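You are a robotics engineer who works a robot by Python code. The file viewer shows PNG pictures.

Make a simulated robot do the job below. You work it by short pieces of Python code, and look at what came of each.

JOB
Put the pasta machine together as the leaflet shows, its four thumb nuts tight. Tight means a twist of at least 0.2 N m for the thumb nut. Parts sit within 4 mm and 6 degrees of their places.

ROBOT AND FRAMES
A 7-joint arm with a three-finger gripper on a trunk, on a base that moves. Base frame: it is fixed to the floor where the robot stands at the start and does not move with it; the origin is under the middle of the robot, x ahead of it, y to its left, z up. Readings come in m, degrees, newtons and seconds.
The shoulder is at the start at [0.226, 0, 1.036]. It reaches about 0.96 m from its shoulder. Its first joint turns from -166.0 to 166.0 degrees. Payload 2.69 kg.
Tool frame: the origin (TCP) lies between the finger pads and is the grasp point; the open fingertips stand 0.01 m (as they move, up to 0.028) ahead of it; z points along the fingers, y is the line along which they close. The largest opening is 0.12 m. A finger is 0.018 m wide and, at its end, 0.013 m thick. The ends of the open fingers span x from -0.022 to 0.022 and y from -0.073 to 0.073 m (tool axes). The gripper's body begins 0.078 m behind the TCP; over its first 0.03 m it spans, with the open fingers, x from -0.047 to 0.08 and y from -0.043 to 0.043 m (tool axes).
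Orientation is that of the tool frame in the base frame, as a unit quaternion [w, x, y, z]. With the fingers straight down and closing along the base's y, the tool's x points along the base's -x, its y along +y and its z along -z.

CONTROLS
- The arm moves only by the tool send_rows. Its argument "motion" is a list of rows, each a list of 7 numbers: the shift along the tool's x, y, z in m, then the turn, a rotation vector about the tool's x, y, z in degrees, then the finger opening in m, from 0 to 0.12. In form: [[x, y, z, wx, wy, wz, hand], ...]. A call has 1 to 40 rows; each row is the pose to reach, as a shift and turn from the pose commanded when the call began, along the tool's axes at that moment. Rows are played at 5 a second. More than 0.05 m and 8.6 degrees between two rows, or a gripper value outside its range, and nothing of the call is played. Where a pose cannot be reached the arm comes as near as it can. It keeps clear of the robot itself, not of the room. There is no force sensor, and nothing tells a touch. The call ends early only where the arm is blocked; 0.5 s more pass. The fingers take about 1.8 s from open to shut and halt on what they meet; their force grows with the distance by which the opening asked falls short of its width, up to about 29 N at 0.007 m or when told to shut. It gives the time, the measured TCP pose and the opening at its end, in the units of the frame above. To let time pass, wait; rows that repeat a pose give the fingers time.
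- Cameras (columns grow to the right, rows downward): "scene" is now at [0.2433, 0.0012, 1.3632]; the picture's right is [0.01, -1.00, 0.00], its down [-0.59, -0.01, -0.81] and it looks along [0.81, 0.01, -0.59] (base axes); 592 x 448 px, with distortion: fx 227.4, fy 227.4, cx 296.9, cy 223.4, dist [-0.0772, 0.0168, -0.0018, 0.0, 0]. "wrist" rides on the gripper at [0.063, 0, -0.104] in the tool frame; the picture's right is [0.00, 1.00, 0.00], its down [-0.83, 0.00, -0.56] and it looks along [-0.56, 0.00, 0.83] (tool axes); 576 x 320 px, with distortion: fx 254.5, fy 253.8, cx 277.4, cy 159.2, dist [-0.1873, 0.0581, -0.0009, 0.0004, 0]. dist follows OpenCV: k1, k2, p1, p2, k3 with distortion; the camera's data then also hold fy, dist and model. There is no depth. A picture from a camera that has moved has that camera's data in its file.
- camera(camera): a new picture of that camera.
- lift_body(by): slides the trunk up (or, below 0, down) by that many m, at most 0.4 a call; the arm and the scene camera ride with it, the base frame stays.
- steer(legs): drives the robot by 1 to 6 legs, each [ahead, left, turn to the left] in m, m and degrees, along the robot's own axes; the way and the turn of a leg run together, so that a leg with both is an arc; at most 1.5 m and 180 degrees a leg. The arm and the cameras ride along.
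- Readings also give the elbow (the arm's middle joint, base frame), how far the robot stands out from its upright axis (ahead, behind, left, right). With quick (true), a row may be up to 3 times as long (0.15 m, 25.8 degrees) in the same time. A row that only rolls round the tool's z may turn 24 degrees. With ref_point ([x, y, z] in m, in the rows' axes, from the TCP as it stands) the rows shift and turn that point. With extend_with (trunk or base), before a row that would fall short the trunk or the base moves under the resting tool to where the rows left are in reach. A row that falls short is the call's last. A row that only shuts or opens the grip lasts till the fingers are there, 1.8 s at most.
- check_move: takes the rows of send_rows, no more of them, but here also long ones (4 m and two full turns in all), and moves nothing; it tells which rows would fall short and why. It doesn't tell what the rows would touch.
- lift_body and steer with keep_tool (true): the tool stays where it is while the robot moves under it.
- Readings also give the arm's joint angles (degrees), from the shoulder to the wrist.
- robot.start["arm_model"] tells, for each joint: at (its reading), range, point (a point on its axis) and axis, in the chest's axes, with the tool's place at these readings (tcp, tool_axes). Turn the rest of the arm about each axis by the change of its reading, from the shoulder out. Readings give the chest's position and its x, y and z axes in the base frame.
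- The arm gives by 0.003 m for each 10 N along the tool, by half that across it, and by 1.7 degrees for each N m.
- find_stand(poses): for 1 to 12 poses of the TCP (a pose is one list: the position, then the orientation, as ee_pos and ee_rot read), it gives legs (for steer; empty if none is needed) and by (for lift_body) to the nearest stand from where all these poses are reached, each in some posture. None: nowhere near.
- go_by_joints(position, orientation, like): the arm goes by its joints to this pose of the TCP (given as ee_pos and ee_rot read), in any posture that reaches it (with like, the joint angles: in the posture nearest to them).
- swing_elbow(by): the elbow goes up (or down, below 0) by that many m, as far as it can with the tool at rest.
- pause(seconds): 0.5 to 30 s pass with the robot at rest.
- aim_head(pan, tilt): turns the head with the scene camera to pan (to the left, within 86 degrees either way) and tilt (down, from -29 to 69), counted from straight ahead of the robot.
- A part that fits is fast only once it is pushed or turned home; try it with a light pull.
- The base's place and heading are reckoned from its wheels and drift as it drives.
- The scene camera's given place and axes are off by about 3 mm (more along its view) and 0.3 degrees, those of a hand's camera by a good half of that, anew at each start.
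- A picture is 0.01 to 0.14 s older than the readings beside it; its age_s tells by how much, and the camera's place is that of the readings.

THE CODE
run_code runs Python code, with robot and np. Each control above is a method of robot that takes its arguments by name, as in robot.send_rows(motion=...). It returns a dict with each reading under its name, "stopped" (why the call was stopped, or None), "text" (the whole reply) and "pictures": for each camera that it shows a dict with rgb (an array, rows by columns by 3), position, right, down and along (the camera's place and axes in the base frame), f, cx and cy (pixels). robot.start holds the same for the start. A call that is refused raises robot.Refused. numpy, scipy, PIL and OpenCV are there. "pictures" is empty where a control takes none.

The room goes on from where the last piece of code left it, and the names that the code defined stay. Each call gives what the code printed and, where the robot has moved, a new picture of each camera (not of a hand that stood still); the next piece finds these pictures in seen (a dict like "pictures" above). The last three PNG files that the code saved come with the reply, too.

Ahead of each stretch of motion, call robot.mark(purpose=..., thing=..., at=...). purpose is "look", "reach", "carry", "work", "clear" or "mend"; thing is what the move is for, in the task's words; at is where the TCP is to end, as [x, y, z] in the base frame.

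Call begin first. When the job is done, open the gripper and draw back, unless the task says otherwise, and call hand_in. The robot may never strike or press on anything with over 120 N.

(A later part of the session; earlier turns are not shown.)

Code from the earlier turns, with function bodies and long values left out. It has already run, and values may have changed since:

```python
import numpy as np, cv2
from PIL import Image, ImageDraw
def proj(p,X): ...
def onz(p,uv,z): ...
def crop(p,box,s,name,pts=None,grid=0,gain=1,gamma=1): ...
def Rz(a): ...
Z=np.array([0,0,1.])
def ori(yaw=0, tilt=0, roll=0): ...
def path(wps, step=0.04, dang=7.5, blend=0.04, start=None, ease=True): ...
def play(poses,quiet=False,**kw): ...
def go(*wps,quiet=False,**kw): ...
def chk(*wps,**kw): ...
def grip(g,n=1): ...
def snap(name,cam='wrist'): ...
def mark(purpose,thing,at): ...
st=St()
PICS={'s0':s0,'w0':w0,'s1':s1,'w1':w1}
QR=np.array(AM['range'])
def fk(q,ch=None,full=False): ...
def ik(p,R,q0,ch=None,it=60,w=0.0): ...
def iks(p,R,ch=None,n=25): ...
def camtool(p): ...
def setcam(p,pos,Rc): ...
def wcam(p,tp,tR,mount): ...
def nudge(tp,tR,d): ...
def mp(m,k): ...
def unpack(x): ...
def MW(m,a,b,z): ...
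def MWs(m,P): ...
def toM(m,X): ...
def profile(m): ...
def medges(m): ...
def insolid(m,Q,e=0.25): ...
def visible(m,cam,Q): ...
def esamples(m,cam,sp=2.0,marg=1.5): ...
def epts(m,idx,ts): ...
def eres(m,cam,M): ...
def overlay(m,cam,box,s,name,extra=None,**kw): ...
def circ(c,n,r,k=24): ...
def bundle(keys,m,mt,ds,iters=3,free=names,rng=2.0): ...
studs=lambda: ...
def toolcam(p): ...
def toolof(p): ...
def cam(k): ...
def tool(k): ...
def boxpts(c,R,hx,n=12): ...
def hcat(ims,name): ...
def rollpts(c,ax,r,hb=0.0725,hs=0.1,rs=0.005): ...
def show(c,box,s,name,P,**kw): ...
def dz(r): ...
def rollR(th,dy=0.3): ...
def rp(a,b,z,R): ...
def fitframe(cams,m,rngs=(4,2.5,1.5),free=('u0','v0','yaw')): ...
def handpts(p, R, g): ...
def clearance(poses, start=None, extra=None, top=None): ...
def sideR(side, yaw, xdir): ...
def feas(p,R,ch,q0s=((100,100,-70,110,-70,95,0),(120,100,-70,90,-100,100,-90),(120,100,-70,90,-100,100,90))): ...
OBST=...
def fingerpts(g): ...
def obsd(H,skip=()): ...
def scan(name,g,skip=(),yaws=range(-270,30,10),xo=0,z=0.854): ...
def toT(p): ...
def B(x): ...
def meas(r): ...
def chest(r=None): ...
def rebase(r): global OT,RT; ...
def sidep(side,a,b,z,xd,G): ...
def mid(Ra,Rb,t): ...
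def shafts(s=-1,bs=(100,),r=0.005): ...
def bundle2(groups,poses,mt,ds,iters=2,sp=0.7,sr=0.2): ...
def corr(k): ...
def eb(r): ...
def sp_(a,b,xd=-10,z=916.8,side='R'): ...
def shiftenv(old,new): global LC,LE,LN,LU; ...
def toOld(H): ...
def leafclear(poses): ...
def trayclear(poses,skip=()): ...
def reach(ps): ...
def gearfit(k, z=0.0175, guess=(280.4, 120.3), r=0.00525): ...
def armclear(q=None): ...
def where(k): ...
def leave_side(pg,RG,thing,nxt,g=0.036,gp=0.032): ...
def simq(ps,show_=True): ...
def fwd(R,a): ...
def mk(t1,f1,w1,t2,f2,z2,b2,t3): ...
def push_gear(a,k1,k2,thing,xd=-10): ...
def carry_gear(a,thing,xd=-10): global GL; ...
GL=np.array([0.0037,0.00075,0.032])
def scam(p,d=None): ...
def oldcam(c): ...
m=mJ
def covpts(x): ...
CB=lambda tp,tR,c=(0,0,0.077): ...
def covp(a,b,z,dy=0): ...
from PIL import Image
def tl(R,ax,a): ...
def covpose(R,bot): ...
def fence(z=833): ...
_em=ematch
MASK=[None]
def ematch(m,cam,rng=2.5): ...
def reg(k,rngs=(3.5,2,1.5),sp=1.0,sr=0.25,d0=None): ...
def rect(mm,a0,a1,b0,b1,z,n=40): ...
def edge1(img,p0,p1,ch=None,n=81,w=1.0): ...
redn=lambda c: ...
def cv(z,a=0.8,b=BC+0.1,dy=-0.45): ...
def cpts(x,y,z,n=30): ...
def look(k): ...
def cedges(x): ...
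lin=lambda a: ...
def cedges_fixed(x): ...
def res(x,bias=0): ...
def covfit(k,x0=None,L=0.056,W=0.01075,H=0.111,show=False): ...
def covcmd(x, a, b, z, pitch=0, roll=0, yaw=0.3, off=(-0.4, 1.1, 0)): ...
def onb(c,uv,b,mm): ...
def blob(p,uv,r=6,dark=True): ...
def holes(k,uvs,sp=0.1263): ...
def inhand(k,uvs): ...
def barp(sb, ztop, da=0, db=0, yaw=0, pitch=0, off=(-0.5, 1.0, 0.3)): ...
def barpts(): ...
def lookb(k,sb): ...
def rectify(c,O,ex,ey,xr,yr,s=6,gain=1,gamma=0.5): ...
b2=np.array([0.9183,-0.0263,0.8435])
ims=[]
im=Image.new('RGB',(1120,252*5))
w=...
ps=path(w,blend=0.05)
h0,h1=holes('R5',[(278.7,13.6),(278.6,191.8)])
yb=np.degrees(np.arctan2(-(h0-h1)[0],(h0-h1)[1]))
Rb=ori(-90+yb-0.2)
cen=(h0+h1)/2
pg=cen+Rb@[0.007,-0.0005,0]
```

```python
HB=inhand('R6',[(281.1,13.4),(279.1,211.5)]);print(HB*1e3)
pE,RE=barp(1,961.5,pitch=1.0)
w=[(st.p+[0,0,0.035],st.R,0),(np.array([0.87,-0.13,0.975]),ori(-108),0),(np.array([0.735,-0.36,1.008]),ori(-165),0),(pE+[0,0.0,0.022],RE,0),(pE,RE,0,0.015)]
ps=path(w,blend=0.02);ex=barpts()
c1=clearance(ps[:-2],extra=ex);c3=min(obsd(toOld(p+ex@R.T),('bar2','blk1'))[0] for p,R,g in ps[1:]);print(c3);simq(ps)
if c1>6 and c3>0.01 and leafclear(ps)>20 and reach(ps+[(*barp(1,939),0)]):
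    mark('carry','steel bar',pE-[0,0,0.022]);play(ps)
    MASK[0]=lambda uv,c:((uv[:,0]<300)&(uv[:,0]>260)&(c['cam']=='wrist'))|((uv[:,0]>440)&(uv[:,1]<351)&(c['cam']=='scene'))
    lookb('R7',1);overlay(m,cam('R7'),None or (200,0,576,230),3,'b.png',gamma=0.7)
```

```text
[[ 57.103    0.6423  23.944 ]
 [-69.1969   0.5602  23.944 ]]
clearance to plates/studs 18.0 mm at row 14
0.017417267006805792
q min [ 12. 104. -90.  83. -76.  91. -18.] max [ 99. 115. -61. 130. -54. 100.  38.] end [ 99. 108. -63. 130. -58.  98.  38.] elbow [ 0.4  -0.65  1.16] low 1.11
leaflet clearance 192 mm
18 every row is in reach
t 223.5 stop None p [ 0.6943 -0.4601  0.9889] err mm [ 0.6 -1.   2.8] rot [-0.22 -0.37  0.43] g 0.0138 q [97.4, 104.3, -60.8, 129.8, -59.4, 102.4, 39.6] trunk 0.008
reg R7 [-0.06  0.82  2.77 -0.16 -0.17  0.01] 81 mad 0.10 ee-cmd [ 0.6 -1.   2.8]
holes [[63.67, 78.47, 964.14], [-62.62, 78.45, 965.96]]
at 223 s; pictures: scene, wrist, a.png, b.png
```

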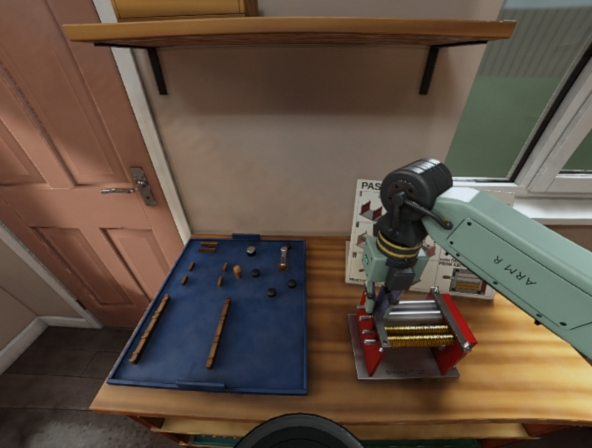

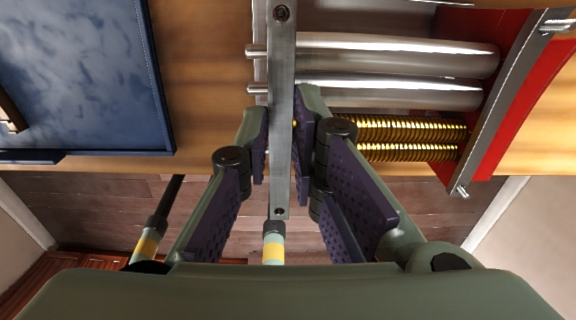

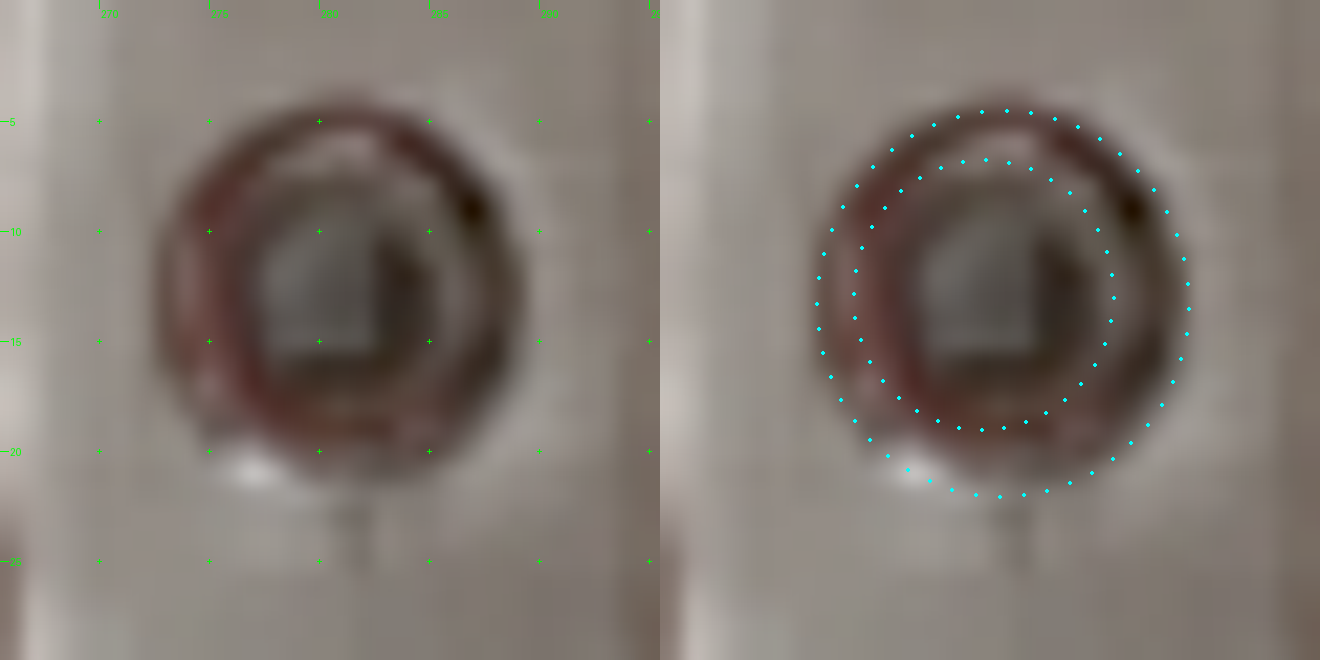

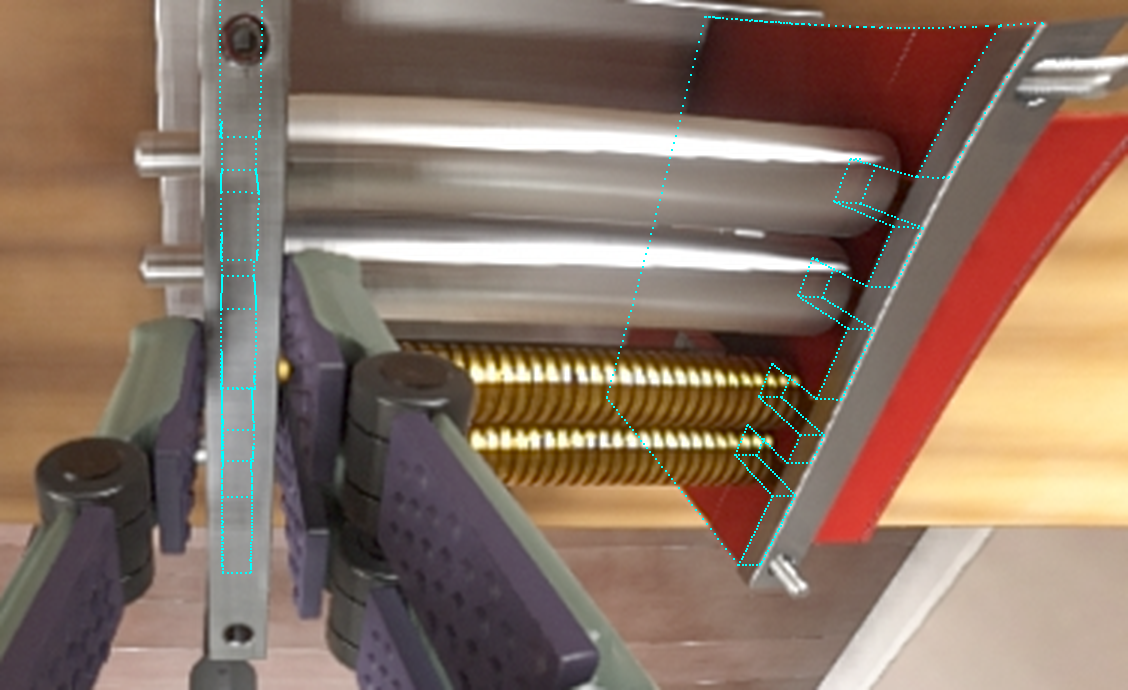

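```python
r=play([(*barp(1,z,pitch=pt),0) for z,pt in((958.5,1.0),(955,1.0),(951.5,0.7),(948,0.3))])
if dz(r)<4: r=play([(*barp(1,z),0) for z in(944,940.5,938.2)])
lookb('R8',1);crop(PICS['R8'],(200,0,360,230),5,'b.png',grid=20,gamma=0.7)
```

```text
t 224.5 stop None p [ 0.6934 -0.4592  0.9742] err mm [-0.1 -0.1  2.3] rot [-0.09 -0.16  0.32] g 0.0138 q [97.9, 103.1, -62.3, 131.5, -61.3, 101.2, 39.8] trunk 0.008
t 225.3 stop None p [ 0.6937 -0.4586  0.9669] err mm [0.3 0.5 5.1] rot [-0.14 -0.09  0.43] g 0.0138 q [98.2, 102.4, -63.2, 132.5, -62.5, 100.4, 39.9] trunk 0.008
reg R8 [-0.41  1.24  4.22 -0.1  -0.01  0.14] 86 mad 0.11 ee-cmd [0.3 0.5 5.1]
holes [[63.24, 79.04, 942.13], [-63.05, 78.74, 942.1]]
at 225 s; pictures: scene, wrist, a.png, b.png
```

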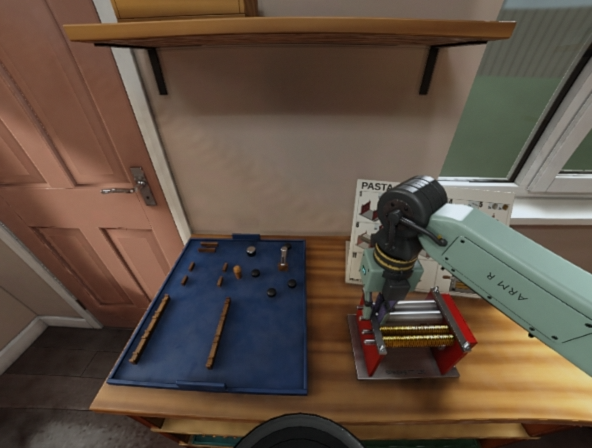

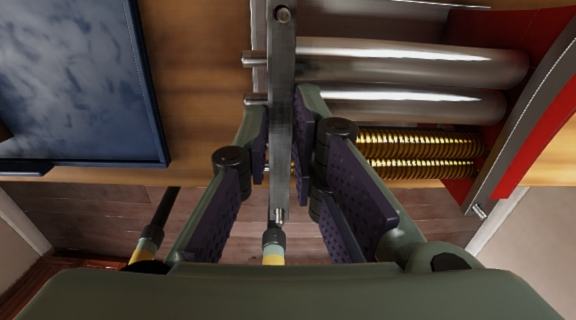

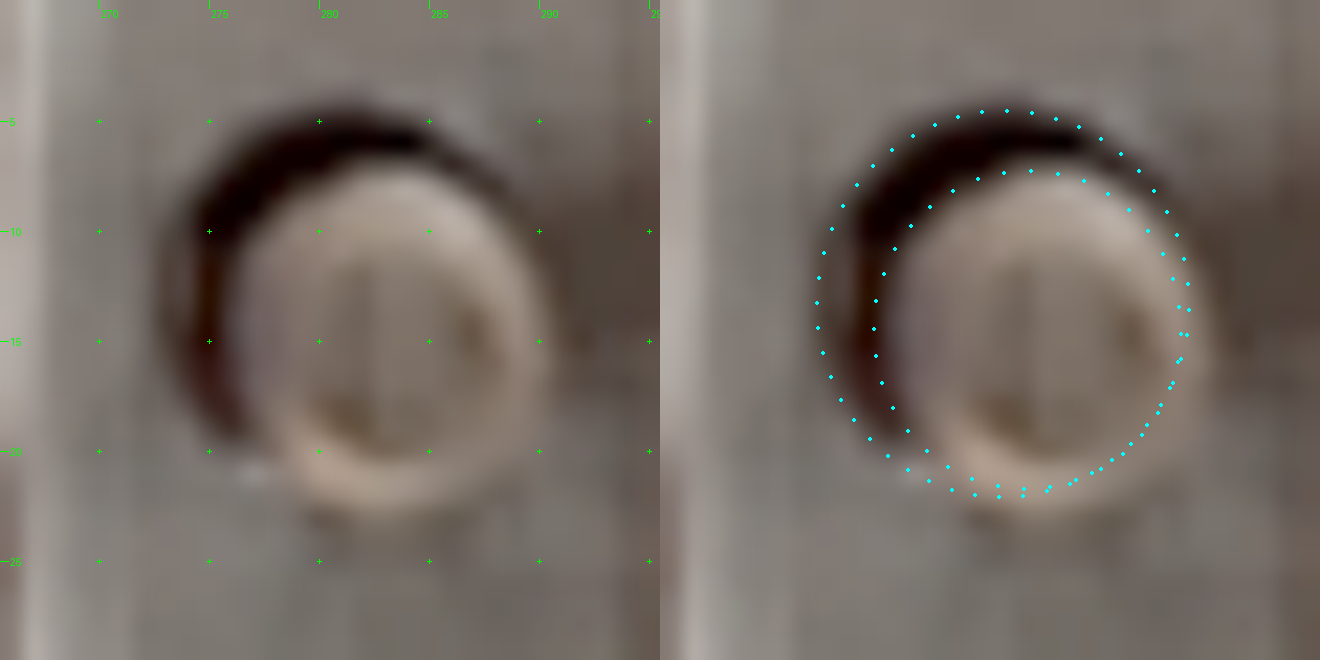

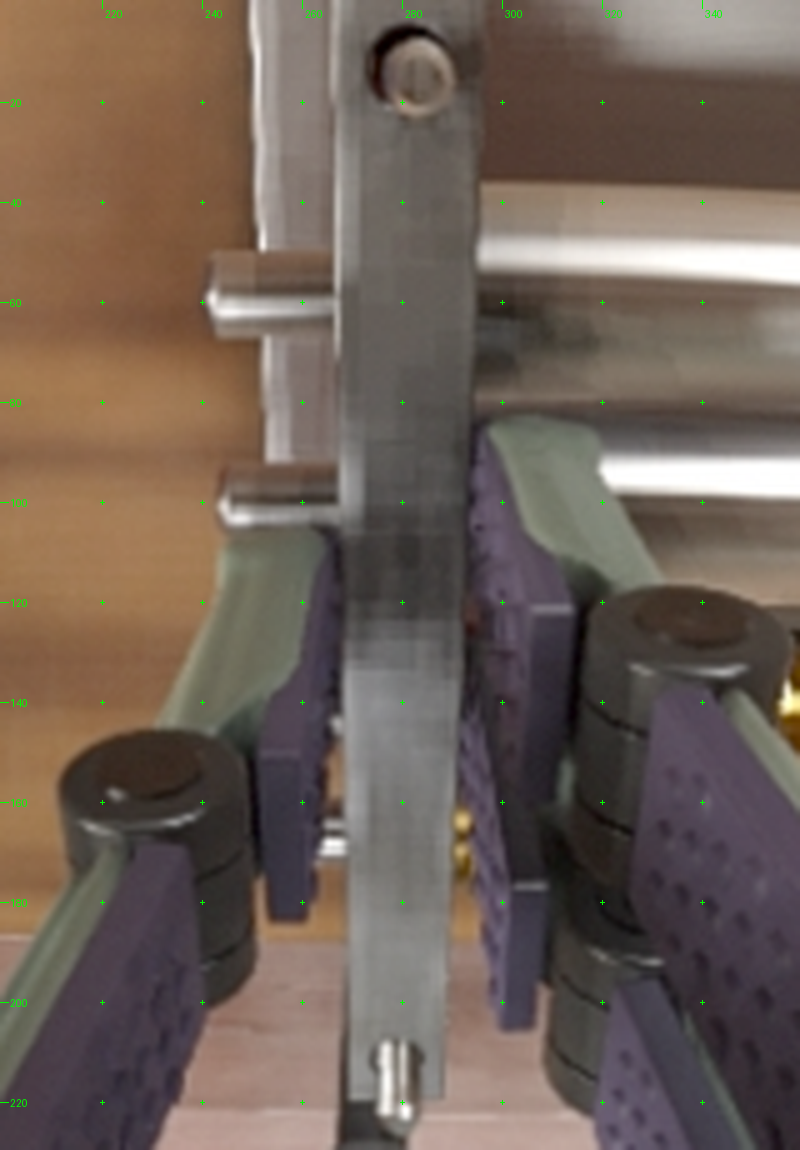

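```python
mark('clear','steel bar',st.p+[0,0,0.04])
p0=st.p.copy();R0=st.R.copy()
r=play([(p0+[0,0,0.002],R0,0.026),(p0+[0,0,0.004],R0,0.03),(p0+[0,0,0.022],R0,0.034),(p0+[0,0,0.04],R0,0.038)])
OBST.pop('bar2')
snap('R9');e=(meas(st.r)[0]-st.p)*1e3;reg('R9',d0=np.r_[e*[1,0.5,1]+[-1,1,-1.4],0,0,0])
c=cam('R9');P=np.vstack([rect(m,-72.5,72.5,71.7,85.7,940.8,n=60),rect(m,-72.5,72.5,-71.7,-85.7,940.8,n=60)])
crop(c,(230,0,576,220),4,'a.png',gamma=0.7,pts=proj(c,P))
snap('s25','scene');c=scam(PICS['s25']);crop(c,(340,250,490,385),8,'b.png',gamma=0.7,pts=proj(c,P-[0.0008,0,0.0028]))
crop(c,(225,235,310,310),12,'c.png',gamma=0.6,grid=10)
print(GL,QR)
```

```text
t 226.6 stop None p [ 0.6931 -0.4596  1.0045] err mm [-0.2 -0.6  2.7] rot [0.25 0.06 0.43] g 0.0379 q [97.7, 104.9, -58.7, 128.7, -57.9, 103.2, 39.1] trunk 0.008
reg R9 [-0.49  1.21  1.78 -0.01 -0.06  0.15] 92 mad 0.09 ee-cmd [-0.2 -0.6  2.7]
[0.0037 0.0008 0.032 ] [[-164.  164.]
 [ -66.  124.]
 [-147.  147.]
 [   2.  147.]
 [-164.  164.]
 [-115.  115.]
 [-172.  172.]]
at 227 s; pictures: scene, wrist, a.png, b.png, c.png
```

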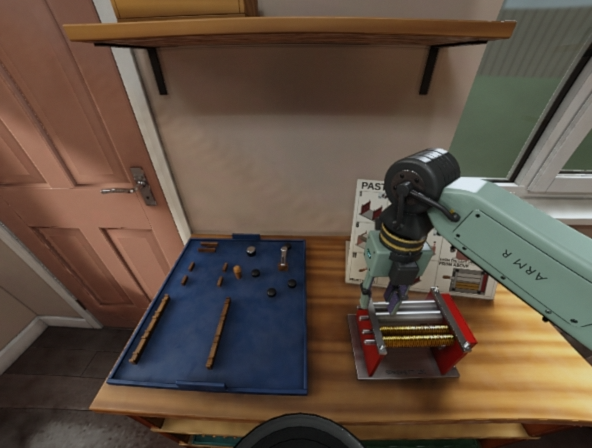

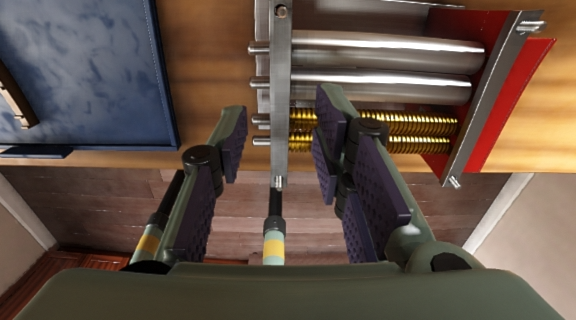

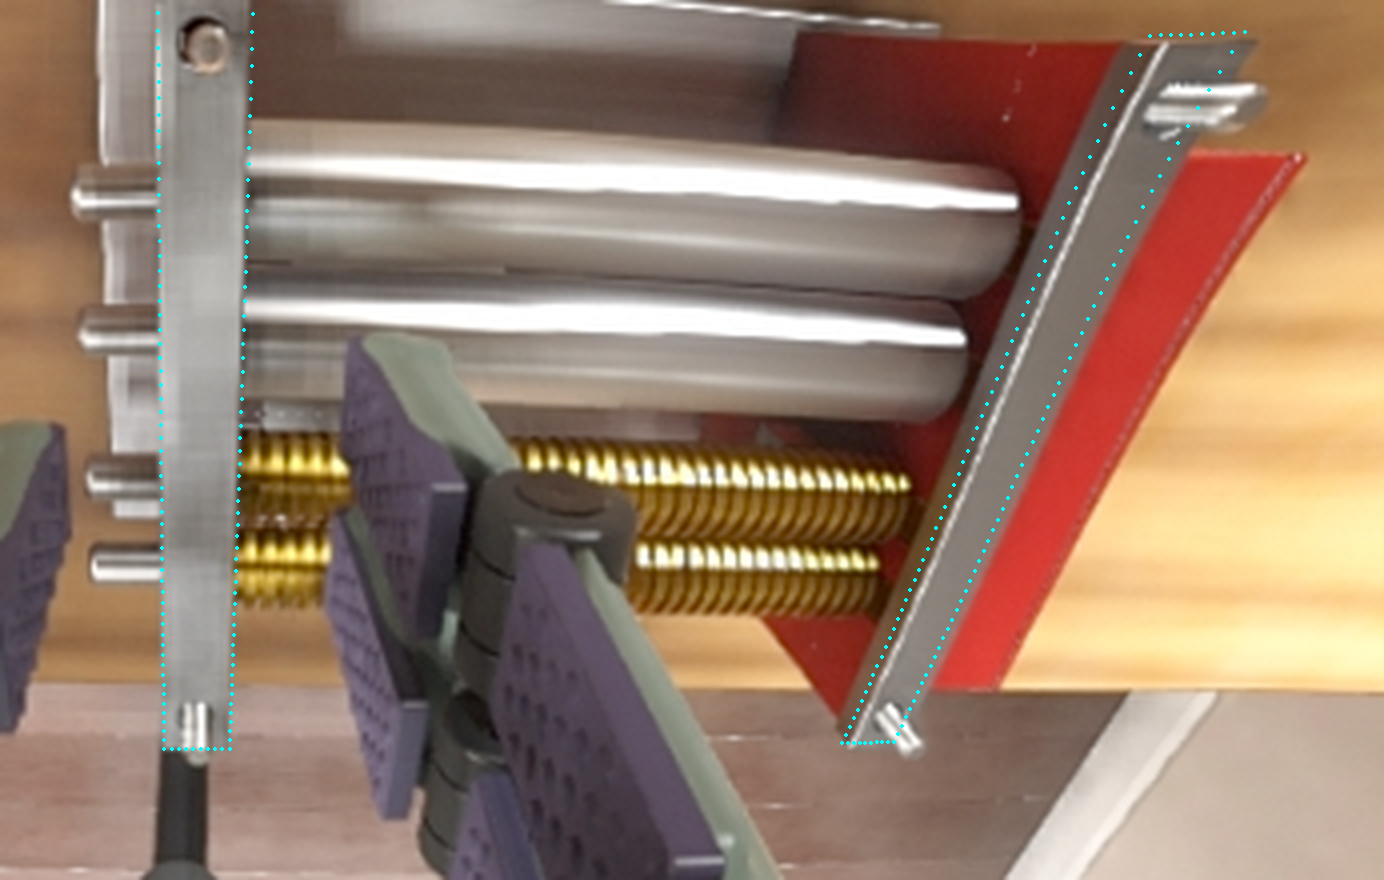

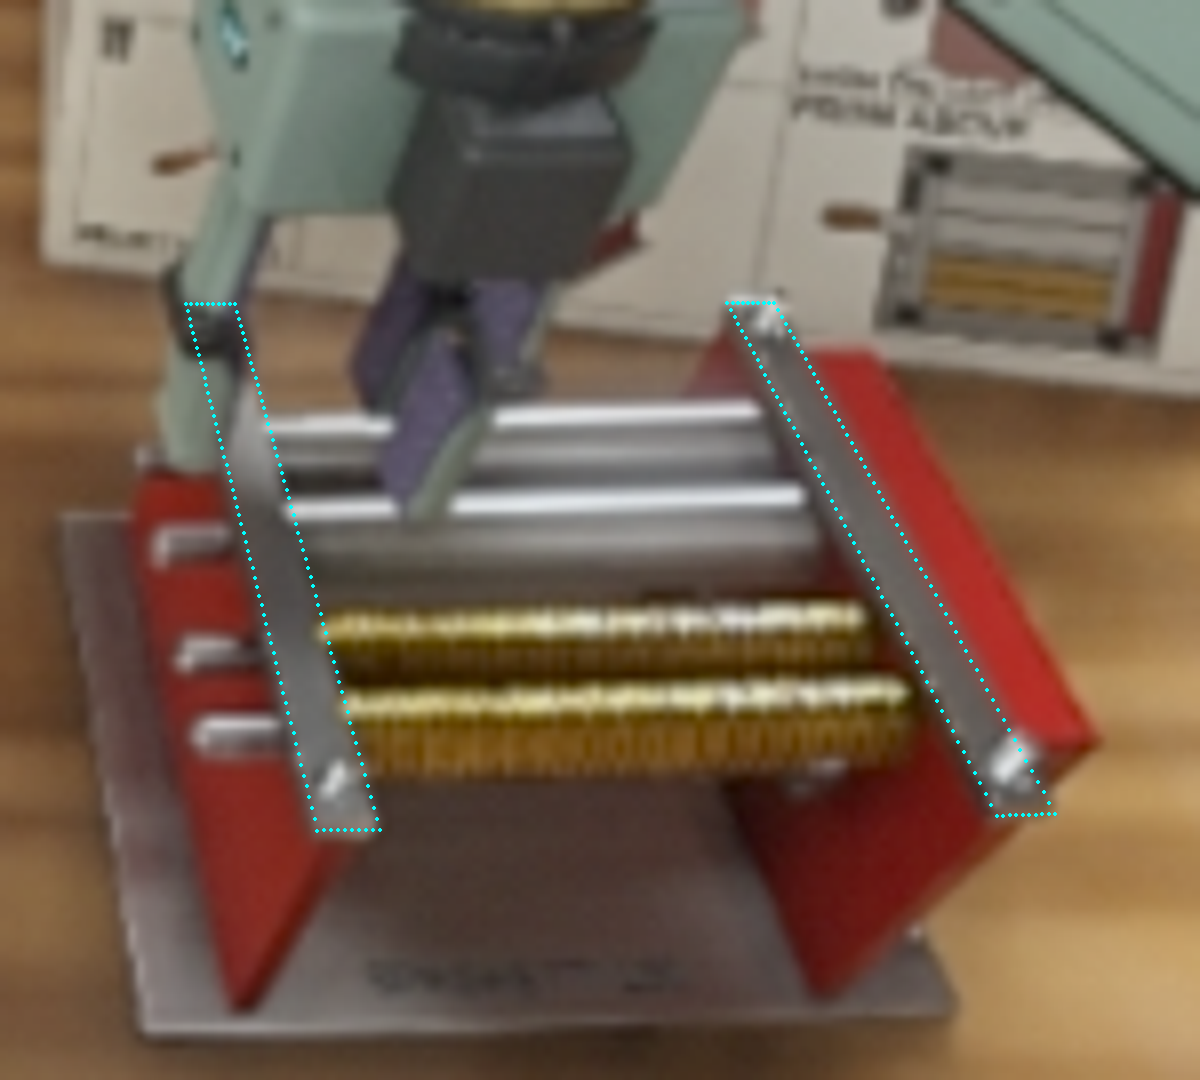

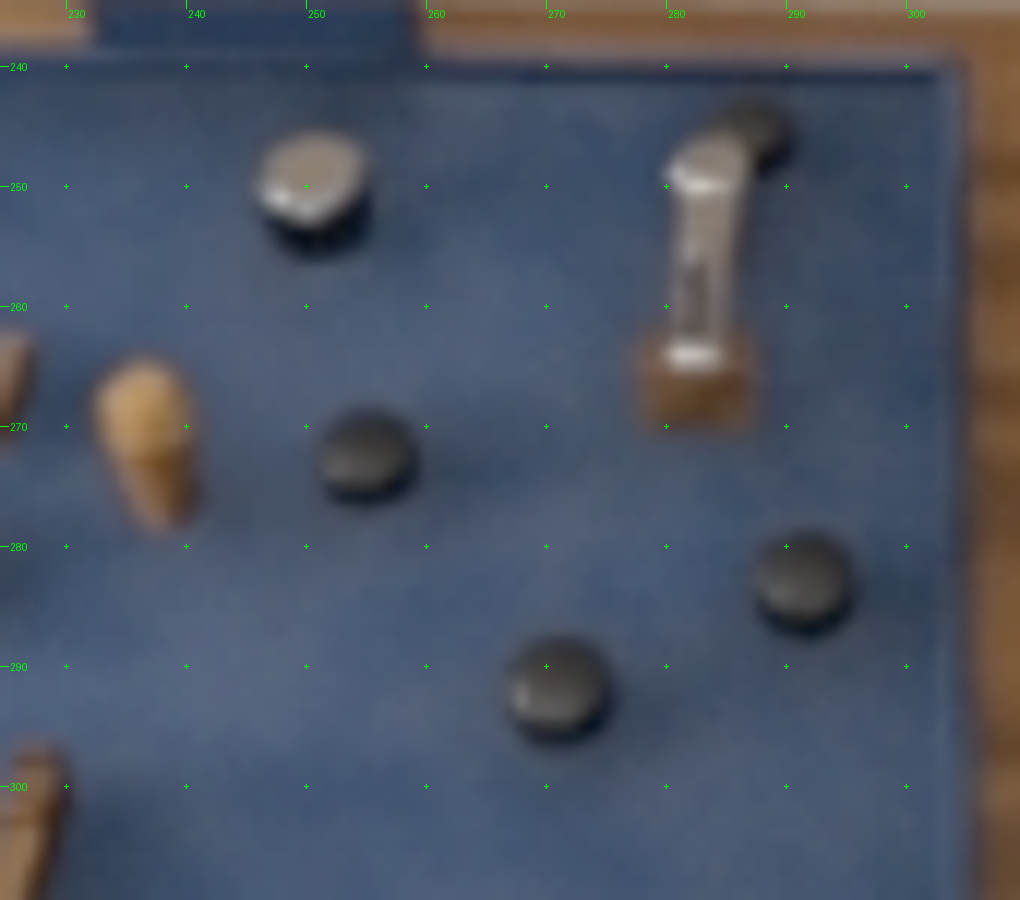

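```python
c=cam('R9')
for row in(20,60,100,140,170):
    q=min(proj(c,MWs(m,[(a,-71.7,932.8) for a in np.linspace(-72,72,300)])),key=lambda q:abs(q[1]-row))
    e=edge1(c['rgb'],q-[4,0],q+[5,0],ch=lambda c_:c_[:,1]*2-c_[:,0]);e2=edge1(c['rgb'],q+[1,0],q+[16,0],ch=lambda c_:c_[:,1])
    print(onb(c,e,-71.7,m).round(1),onb(c,e2+[0.7,0],-71.7,m).round(1))
cs=scam(PICS['s25'])
for n,uv in(('n1',(255.3,272.3)),('n2',(271.2,291.7)),('n3',(291.7,282.7)),('n4',(287,245.5))): print(n,onz(cs,uv,0.834))
c=cam('K0');print([onz(c,uv,0.836).round(4) for uv in[(282.5,43.5),(306.5,89.5),(427.5,80.5)]])
crop(c,(260,0,460,110),7,'a.png',grid=20,gamma=0.6)
STUD={'LF':(-63.15,78.6),'LR':(63.15,78.6),'RF':(-63.15,-78.6),'RR':(63.2,-78.4)}
for k,(a,b) in STUD.items():
    p=MW(m,a,b,980);q,e,pts=ik(p,ori(-180),st.r['joint angles']);y0=-180+(q[6]+160)
    ps=[(p+[0,0,0.03],ori(-180),0.03),(p+[0,0,0.03],ori(-180+(y0+180)/2),0.03),(p,ori(y0),0.03)]+[(p,ori(y0-d),0.03) for d in(80,160,240,320)]
    print(k,q.round(),round(y0));reach(ps);leafclear([(p,ori(y),0.03) for y in range(0,360,20)])
```

```text
[ 66.3 -71.7 936.3] [ 66.5 -71.7 943.9]
[ 40.5 -71.7 936.3] [ 42.1 -71.7 943.8]
[  9.7 -71.7 936.1] [ 12.7 -71.7 943.9]
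[-26.8 -71.7 936.1] [-22.3 -71.7 944. ]
[-57.9 -71.7 936.3] [-52.4 -71.7 943.9]
n1 [ 0.8921 -0.1789  0.834 ]
n2 [ 0.823  -0.2333  0.834 ]
n3 [ 0.8551 -0.2888  0.834 ]
n4 [ 1.0134 -0.2686  0.834 ]
[array([ 0.825 , -0.2336,  0.836 ]), array([ 0.8558, -0.2894,  0.836 ]), array([ 1.0142, -0.271 ,  0.836 ])]
LF [108. 100. -54. 140. -55. 104.  39.] 19
7 would fall short: row 3, 4 (row 3: the arm would meet the robot's body; short by 0.002 m and 19.0 degrees; another posture of the arm reaches the last pose; with extend_with the robot looks for a place from which the rows are in reach)
leaflet clearance 239 mm
LR [ 90. 106. -67. 123. -64. 100.  39.] 19
7 would fall short: row 3, 4 (row 3: the arm would meet the robot's body; short by 0.003 m and 24.0 degrees; another posture of the arm reaches the last pose; with extend_with the robot looks for a place from which the rows are in reach)
leaflet clearance 134 mm
RF [115.  92. -60. 122. -71. 114.  12.] -8
7 every row is in reach
leaflet clearance 219 mm
RR [ 97.  99. -68. 107. -75. 108.  14.] -6
7 every row is in reach
leaflet clearance 114 mm
at 227 s; pictures: scene, wrist, a.png
```

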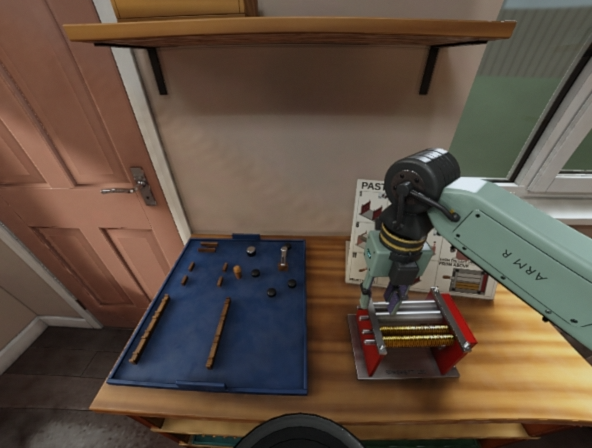

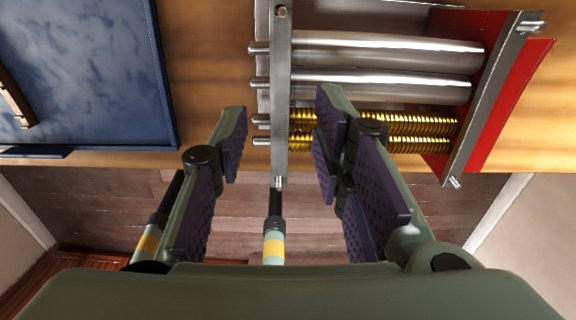

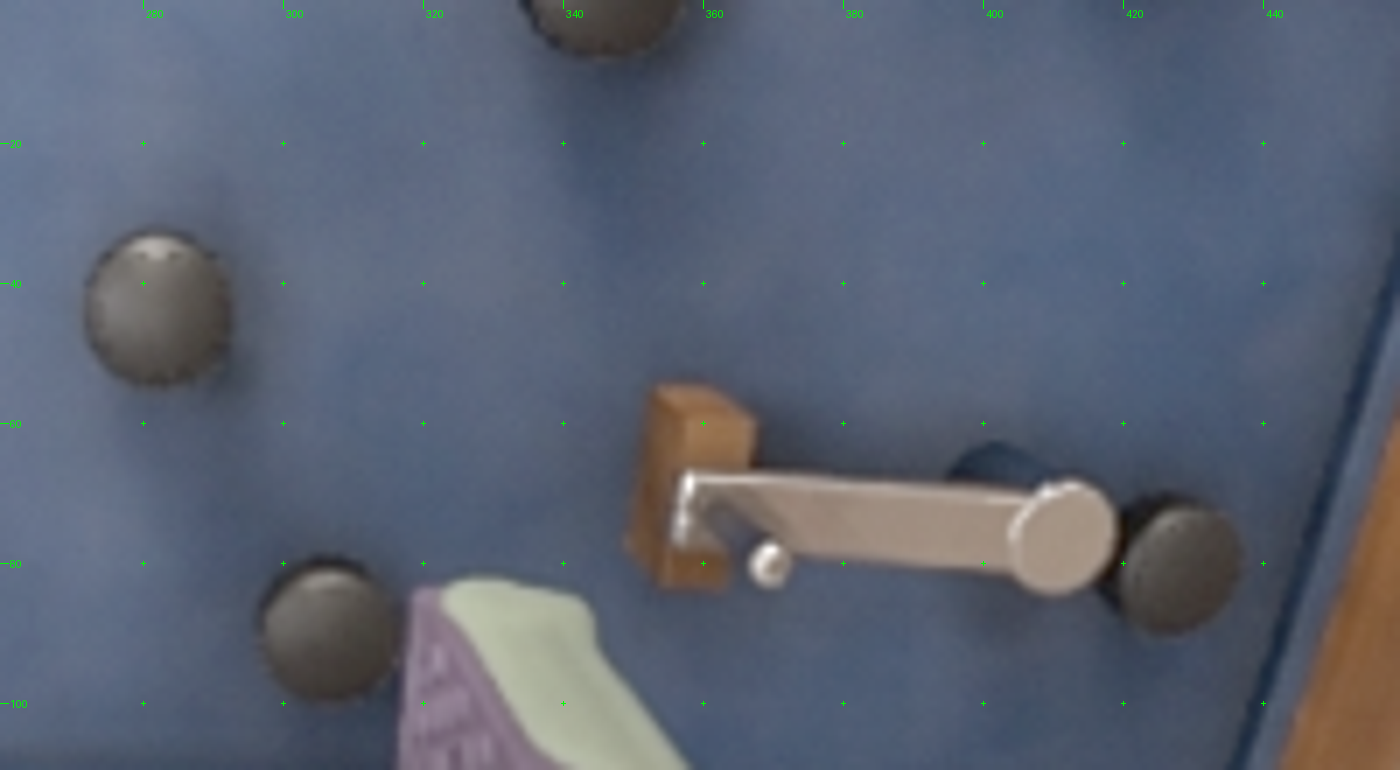

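```python
_em2=_em
EXTOP=[True]
def ematch(m,cam,rng=2.5):
    M=_em(m,cam,rng);k=np.ones(len(M[0]),bool)
    if MASK[0] is not None: k&=~MASK[0](M[2],cam)
    if EXTOP[0]: k&=toM(m,epts(m,M[0],M[1]))[:,2]<925
    return tuple(x[k] for x in M)
for k in('R7','R8','R9'):
    e=(PICS[k]['tcp']-PICS[k]['cmd'][0])*1e3;reg(k,d0=np.r_[e*[1,0.5,1]+[-1,1,-1.4],0,0,0]);c=cam(k);o=[]
    for row in(40,100,140,170):
        q=min(proj(c,MWs(m,[(a,-71.7,934) for a in np.linspace(-72,72,300)])),key=lambda q:abs(q[1]-row))
        e=edge1(c['rgb'],q-[6,0],q+[6,0],ch=lambda c_:c_[:,1]*2-c_[:,0]);e2=edge1(c['rgb'],q+[1,0],q+[16,0],ch=lambda c_:c_[:,1])
        o.append((onb(c,e,-71.7,m)[2],onb(c,e2+[0.7,0],-71.7,m)[2]))
    print(np.round(o,1).tolist())
c=cam('R9')
P=np.vstack([circ(MW(m,s_*63.15,-78.5,z),Z,0.003) for s_ in(1,-1) for z in(940.8,952)])
hcat([crop(c,(495,0,565,50),12,None,gamma=0.6,pts=proj(c,P),grid=10),crop(c,(425,155,485,205),12,None,gamma=0.6,pts=proj(c,P),grid=10)],'a.png')
c=cam('R4');P=np.vstack([circ(MW(m,s_*63.15,78.6,z),Z,0.003) for s_ in(1,-1) for z in(932.8,952)])
hcat([crop(c,(5,0,75,50),12,None,gamma=0.6,pts=proj(c,P),grid=10),crop(c,(80,150,140,200),12,None,gamma=0.6,pts=proj(c,P),grid=10)],'b.png')
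c=cam('R8');crop(c,(440,0,576,230),5,'c.png',gamma=0.5)
```

```text
reg R7 [-0.03  0.97  1.44  0.02 -0.17  0.02] 40 mad 0.18 ee-cmd [ 0.6 -1.   2.8]
[[933.7, 941.3], [933.9, 941.3], [933.9, 941.4], [933.7, 941.6]]
reg R8 [-0.23  1.3   3.52  0.02 -0.08  0.04] 46 mad 0.16 ee-cmd [0.3 0.5 5.1]
[[934.5, 934.9], [934.6, 942.1], [934.2, 942.1], [934.5, 942.0]]
reg R9 [-0.48  1.28  1.27  0.06 -0.14  0.08] 44 mad 0.16 ee-cmd [-0.2 -0.6  2.7]
[[935.7, 943.1], [935.2, 943.0], [935.2, 943.1], [935.3, 942.6]]
at 227 s; pictures: a.png, b.png, c.png
```

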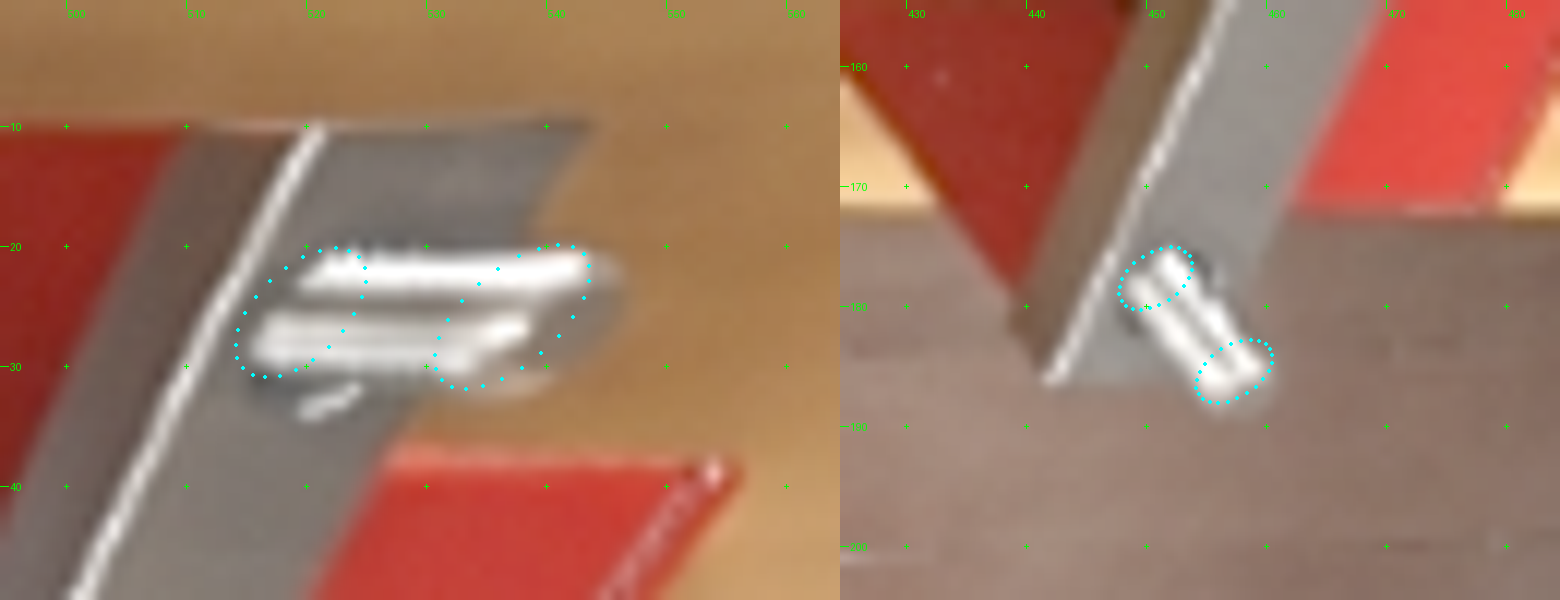

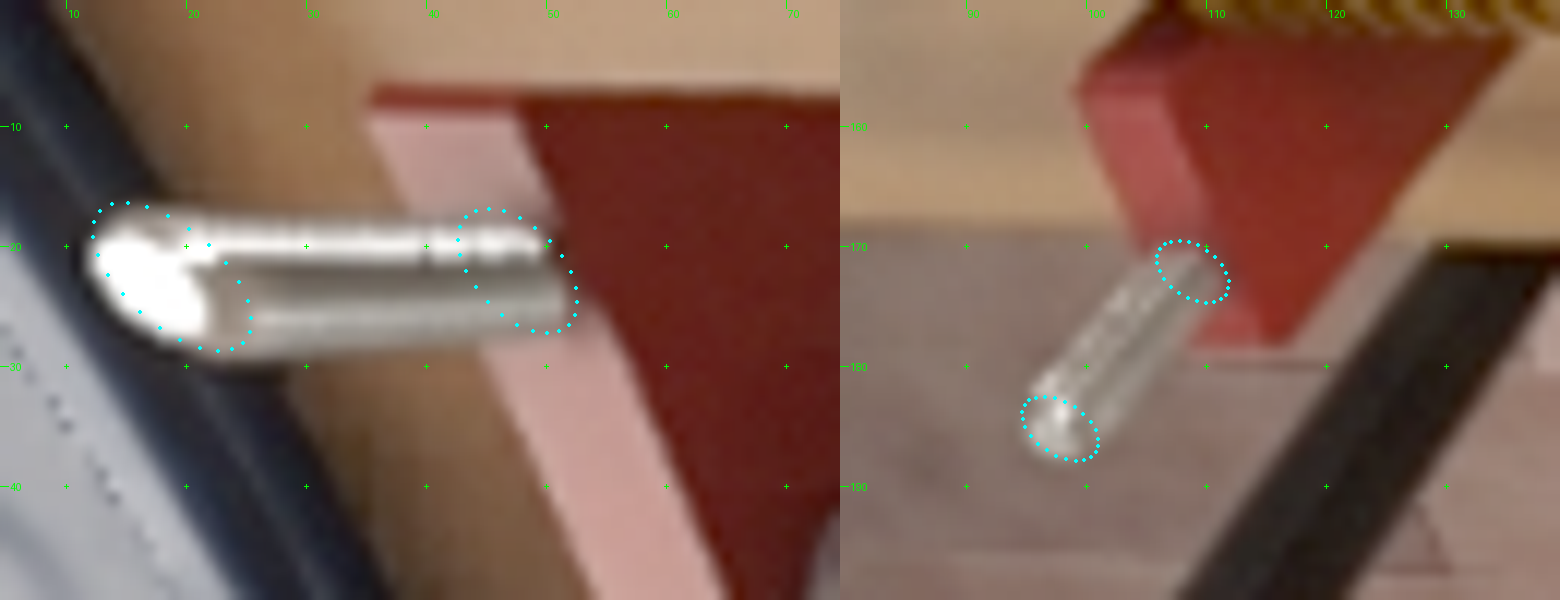

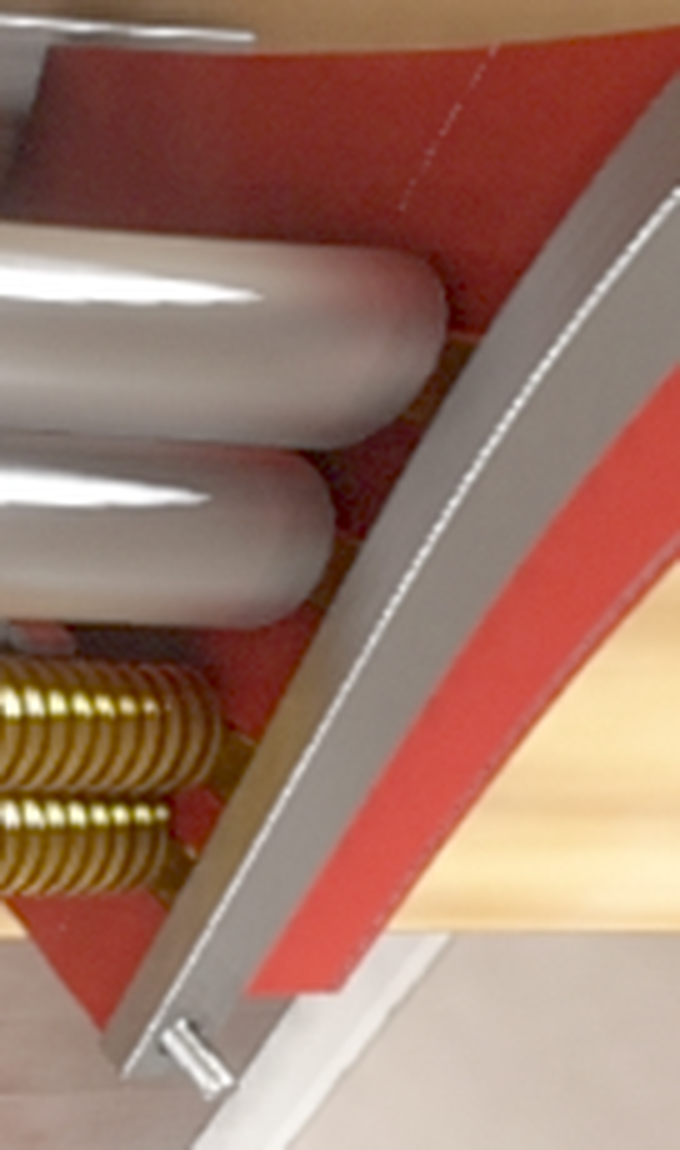

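```python
m['zst']=952.8
for k in('LF','LR'):
    a,b=STUD[k];p=MW(m,a,b,980)
    ps=[(p+[0,0,0.03],ori(-180),0.03),(p,ori(-180),0.03)]+[(p,ori(y),0.03) for y in range(-160,31,10)]
    print(k,list(zip(range(3,30),range(-160,31,10)))[8::2]);reach(ps)
    ps=[(p+[0,0,0.03],ori(-180),0.03),(p,ori(-180),0.03)]+[(p,ori(y),0.03) for y in range(-200,-321,-10)];reach(ps)
p_,R_,pts,axs=fk(st.r['joint angles'],None,True);print(pts.round(3),p_, np.linalg.norm(pts[3]-pts[1]),np.linalg.norm(pts[5]-pts[3]),np.linalg.norm(p_-pts[5]))
qL=np.array([-62,105,75,112,68,95,-100.])
NP={'n1':[0.8935,-0.1793],'n2':[0.8245,-0.2335],'n3':[0.8556,-0.2892],'n4':[1.0145,-0.2705]}
for k,v in NP.items(): q,e,pts=ik(np.r_[v,0.858],ori(0),qL);print(k,q.round(),round(e,4),pts[3].round(2))
for k,(a,b) in STUD.items(): q,e,pts=ik(MW(m,a,b,980),ori(0),qL);print(k,q.round(),round(e,4),pts[3].round(2))
```

```text
LF [(11, -80), (13, -60), (15, -40), (17, -20), (19, 0), (21, 20)]
22 would fall short: row 19, 20, 21, 22 (row 19: the arm would meet the robot's body; short by 0.0 m and 39.0 degrees; another posture of the arm reaches the last pose; with extend_with the robot looks for a place from which the rows are in reach)
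15 every row is in reach
LR [(11, -80), (13, -60), (15, -40), (17, -20), (19, 0), (21, 20)]
22 would fall short: row 19, 20, 21, 22 (row 19: the arm would meet the robot's body; short by 0.0 m and 42.0 degrees; another posture of the arm reaches the last pose; with extend_with the robot looks for a place from which the rows are in reach)
15 every row is in reach
[[ 0.421 -0.311  1.128]
 [ 0.421 -0.311  1.028]
 [ 0.407 -0.415  1.056]
 [ 0.406 -0.655  1.138]
 [ 0.508 -0.611  1.183]
 [ 0.693 -0.46   1.239]
 [ 0.693 -0.46   1.169]] [ 0.6931 -0.4595  1.004 ] 0.36171973764972676 0.3617903762636955 0.23540049647474973
n1 [ -50.  124.  136.  111.   25.   47. -172.] 0.3383 [ 0.64 -0.09  1.21]
n2 [ -64.  124.  119.  127.   23.   39. -172.] 0.3709 [ 0.58 -0.05  1.21]
n3 [ -46.  124.  129.  125.   12.   40. -172.] 0.4355 [ 0.65 -0.1   1.21]
n4 [ -22.  124.  147.   84.   19.   56. -172.] 0.2632 [ 0.72 -0.21  1.2 ]
LF [-164.  124.  -34.  146.  -23.   62. -172.] 0.3871 [ 0.14 -0.25  1.25]
LR [-164.  124.  -29.  141.  -17.   52. -172.] 0.5391 [ 0.15 -0.25  1.25]
RF [-164.  124.  -60.  138.  -40.   66. -172.] 0.5602 [ 0.14 -0.26  1.24]
RR [ -33.  124.  107.  123.  -21.   37. -172.] 0.447 [ 0.7  -0.18  1.22]
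at 227 s; pictures: scene, wrist
```

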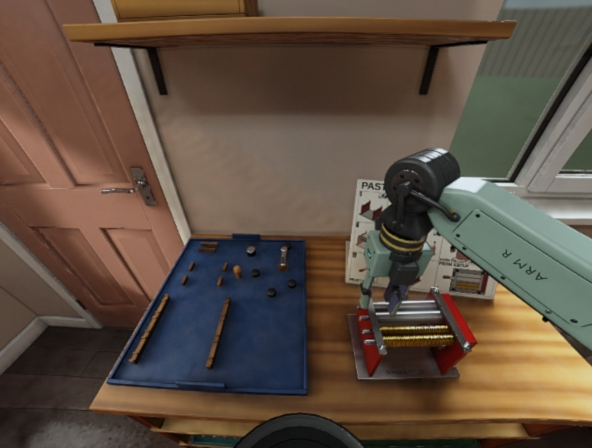

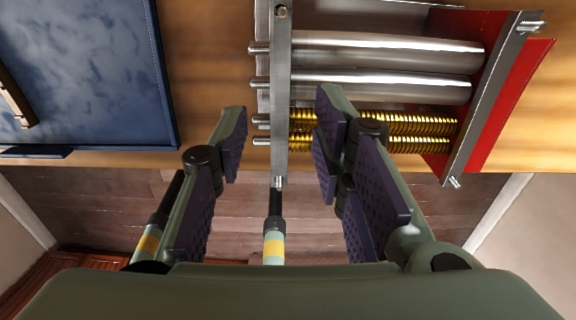

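```python
for k in('RF','RR'):
    a,b=STUD[k];p=MW(m,a,b,980)
    ps=[(p+[0,0,0.03],ori(-180),0.03),(p,ori(-180),0.03)]+[(p,ori(y),0.03) for y in range(-160,11,10)]
    reach(ps)
    ps=[(p+[0,0,0.03],ori(-180),0.03),(p,ori(-180),0.03)]+[(p,ori(y),0.03) for y in range(-200,-351,-10)];reach(ps)
def yawof(R): return np.degrees(np.arctan2(-R[1,0],-R[0,0]))
def ypath(wps,y0,step=0.04,dang=20,blend=0.04):
    # fingers-down path with unwrapped yaw: wps (p,yaw,g[,step]); long turns are split so that slerp goes the right way
    out=[];p0,g0=st.p,st.g
    for w in wps:
        n=max(1,int(np.ceil(abs(w[1]-y0)/150)))
        for i in range(1,n+1):
            t=i/n;out.append((p0+(np.array(w[0])-p0)*t,ori(y0+(w[1]-y0)*t),g0+(w[2]-g0)*t)+tuple(w[3:]))
        p0,y0,g0=np.array(w[0]),w[1],w[2]
    return path(out,step=step,dang=dang,blend=blend)
n=np.r_[NP['n2'],0]
ps=ypath([((0.73,-0.39,1.01),-150,0.038),(n+[0,-0.01,0.93],-55,0.038),(n+[0,0,0.885],-40,0.038,0.025)],-180.5,dang=16)
if clearance(ps)>10 and leafclear(ps)>20 and trayclear(ps)>10 and reach(ps):
    mark('reach','thumb nut',n+[0,0,0.858]);play(ps,quick=True);snap('T0');crop(PICS['T0'],(220,50,350,170),8,'a.png',grid=10,gamma=0.6)
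```

```text
20 would fall short: row 19, 20 (row 19: the arm would meet the robot's body; short by 0.0 m and 16.0 degrees; another posture of the arm reaches the last pose; with extend_with the robot looks for a place from which the rows are in reach)
18 would fall short: row 18 (row 18: the arm would meet the robot's body; short by 0.0 m and 5.0 degrees; another posture of the arm reaches the last pose; with extend_with the robot looks for a place from which the rows are in reach)
20 would fall short: row 19, 20 (row 19: the arm would meet the robot's body; short by 0.0 m and 17.0 degrees; another posture of the arm reaches the last pose; with extend_with the robot looks for a place from which the rows are in reach)
18 would fall short: row 18 (row 18: the arm would meet the robot's body; short by 0.0 m and 6.0 degrees; another posture of the arm reaches the last pose; with extend_with the robot looks for a place from which the rows are in reach)
clearance to plates/studs 26.6 mm at row 1
leaflet clearance 158 mm
tray clearance 19.2 mm n2
11 every row is in reach
t 229.3 stop None p [ 0.8233 -0.2336  0.8897] err mm [-1.2 -0.1  4.7] rot [ 0.1  -0.06  0.47] g 0.0379 q [50.2, 97.8, -79.7, 120.1, -78.0, 94.8, -69.1] trunk 0.008
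at 229 s; pictures: scene, wrist, a.png
```

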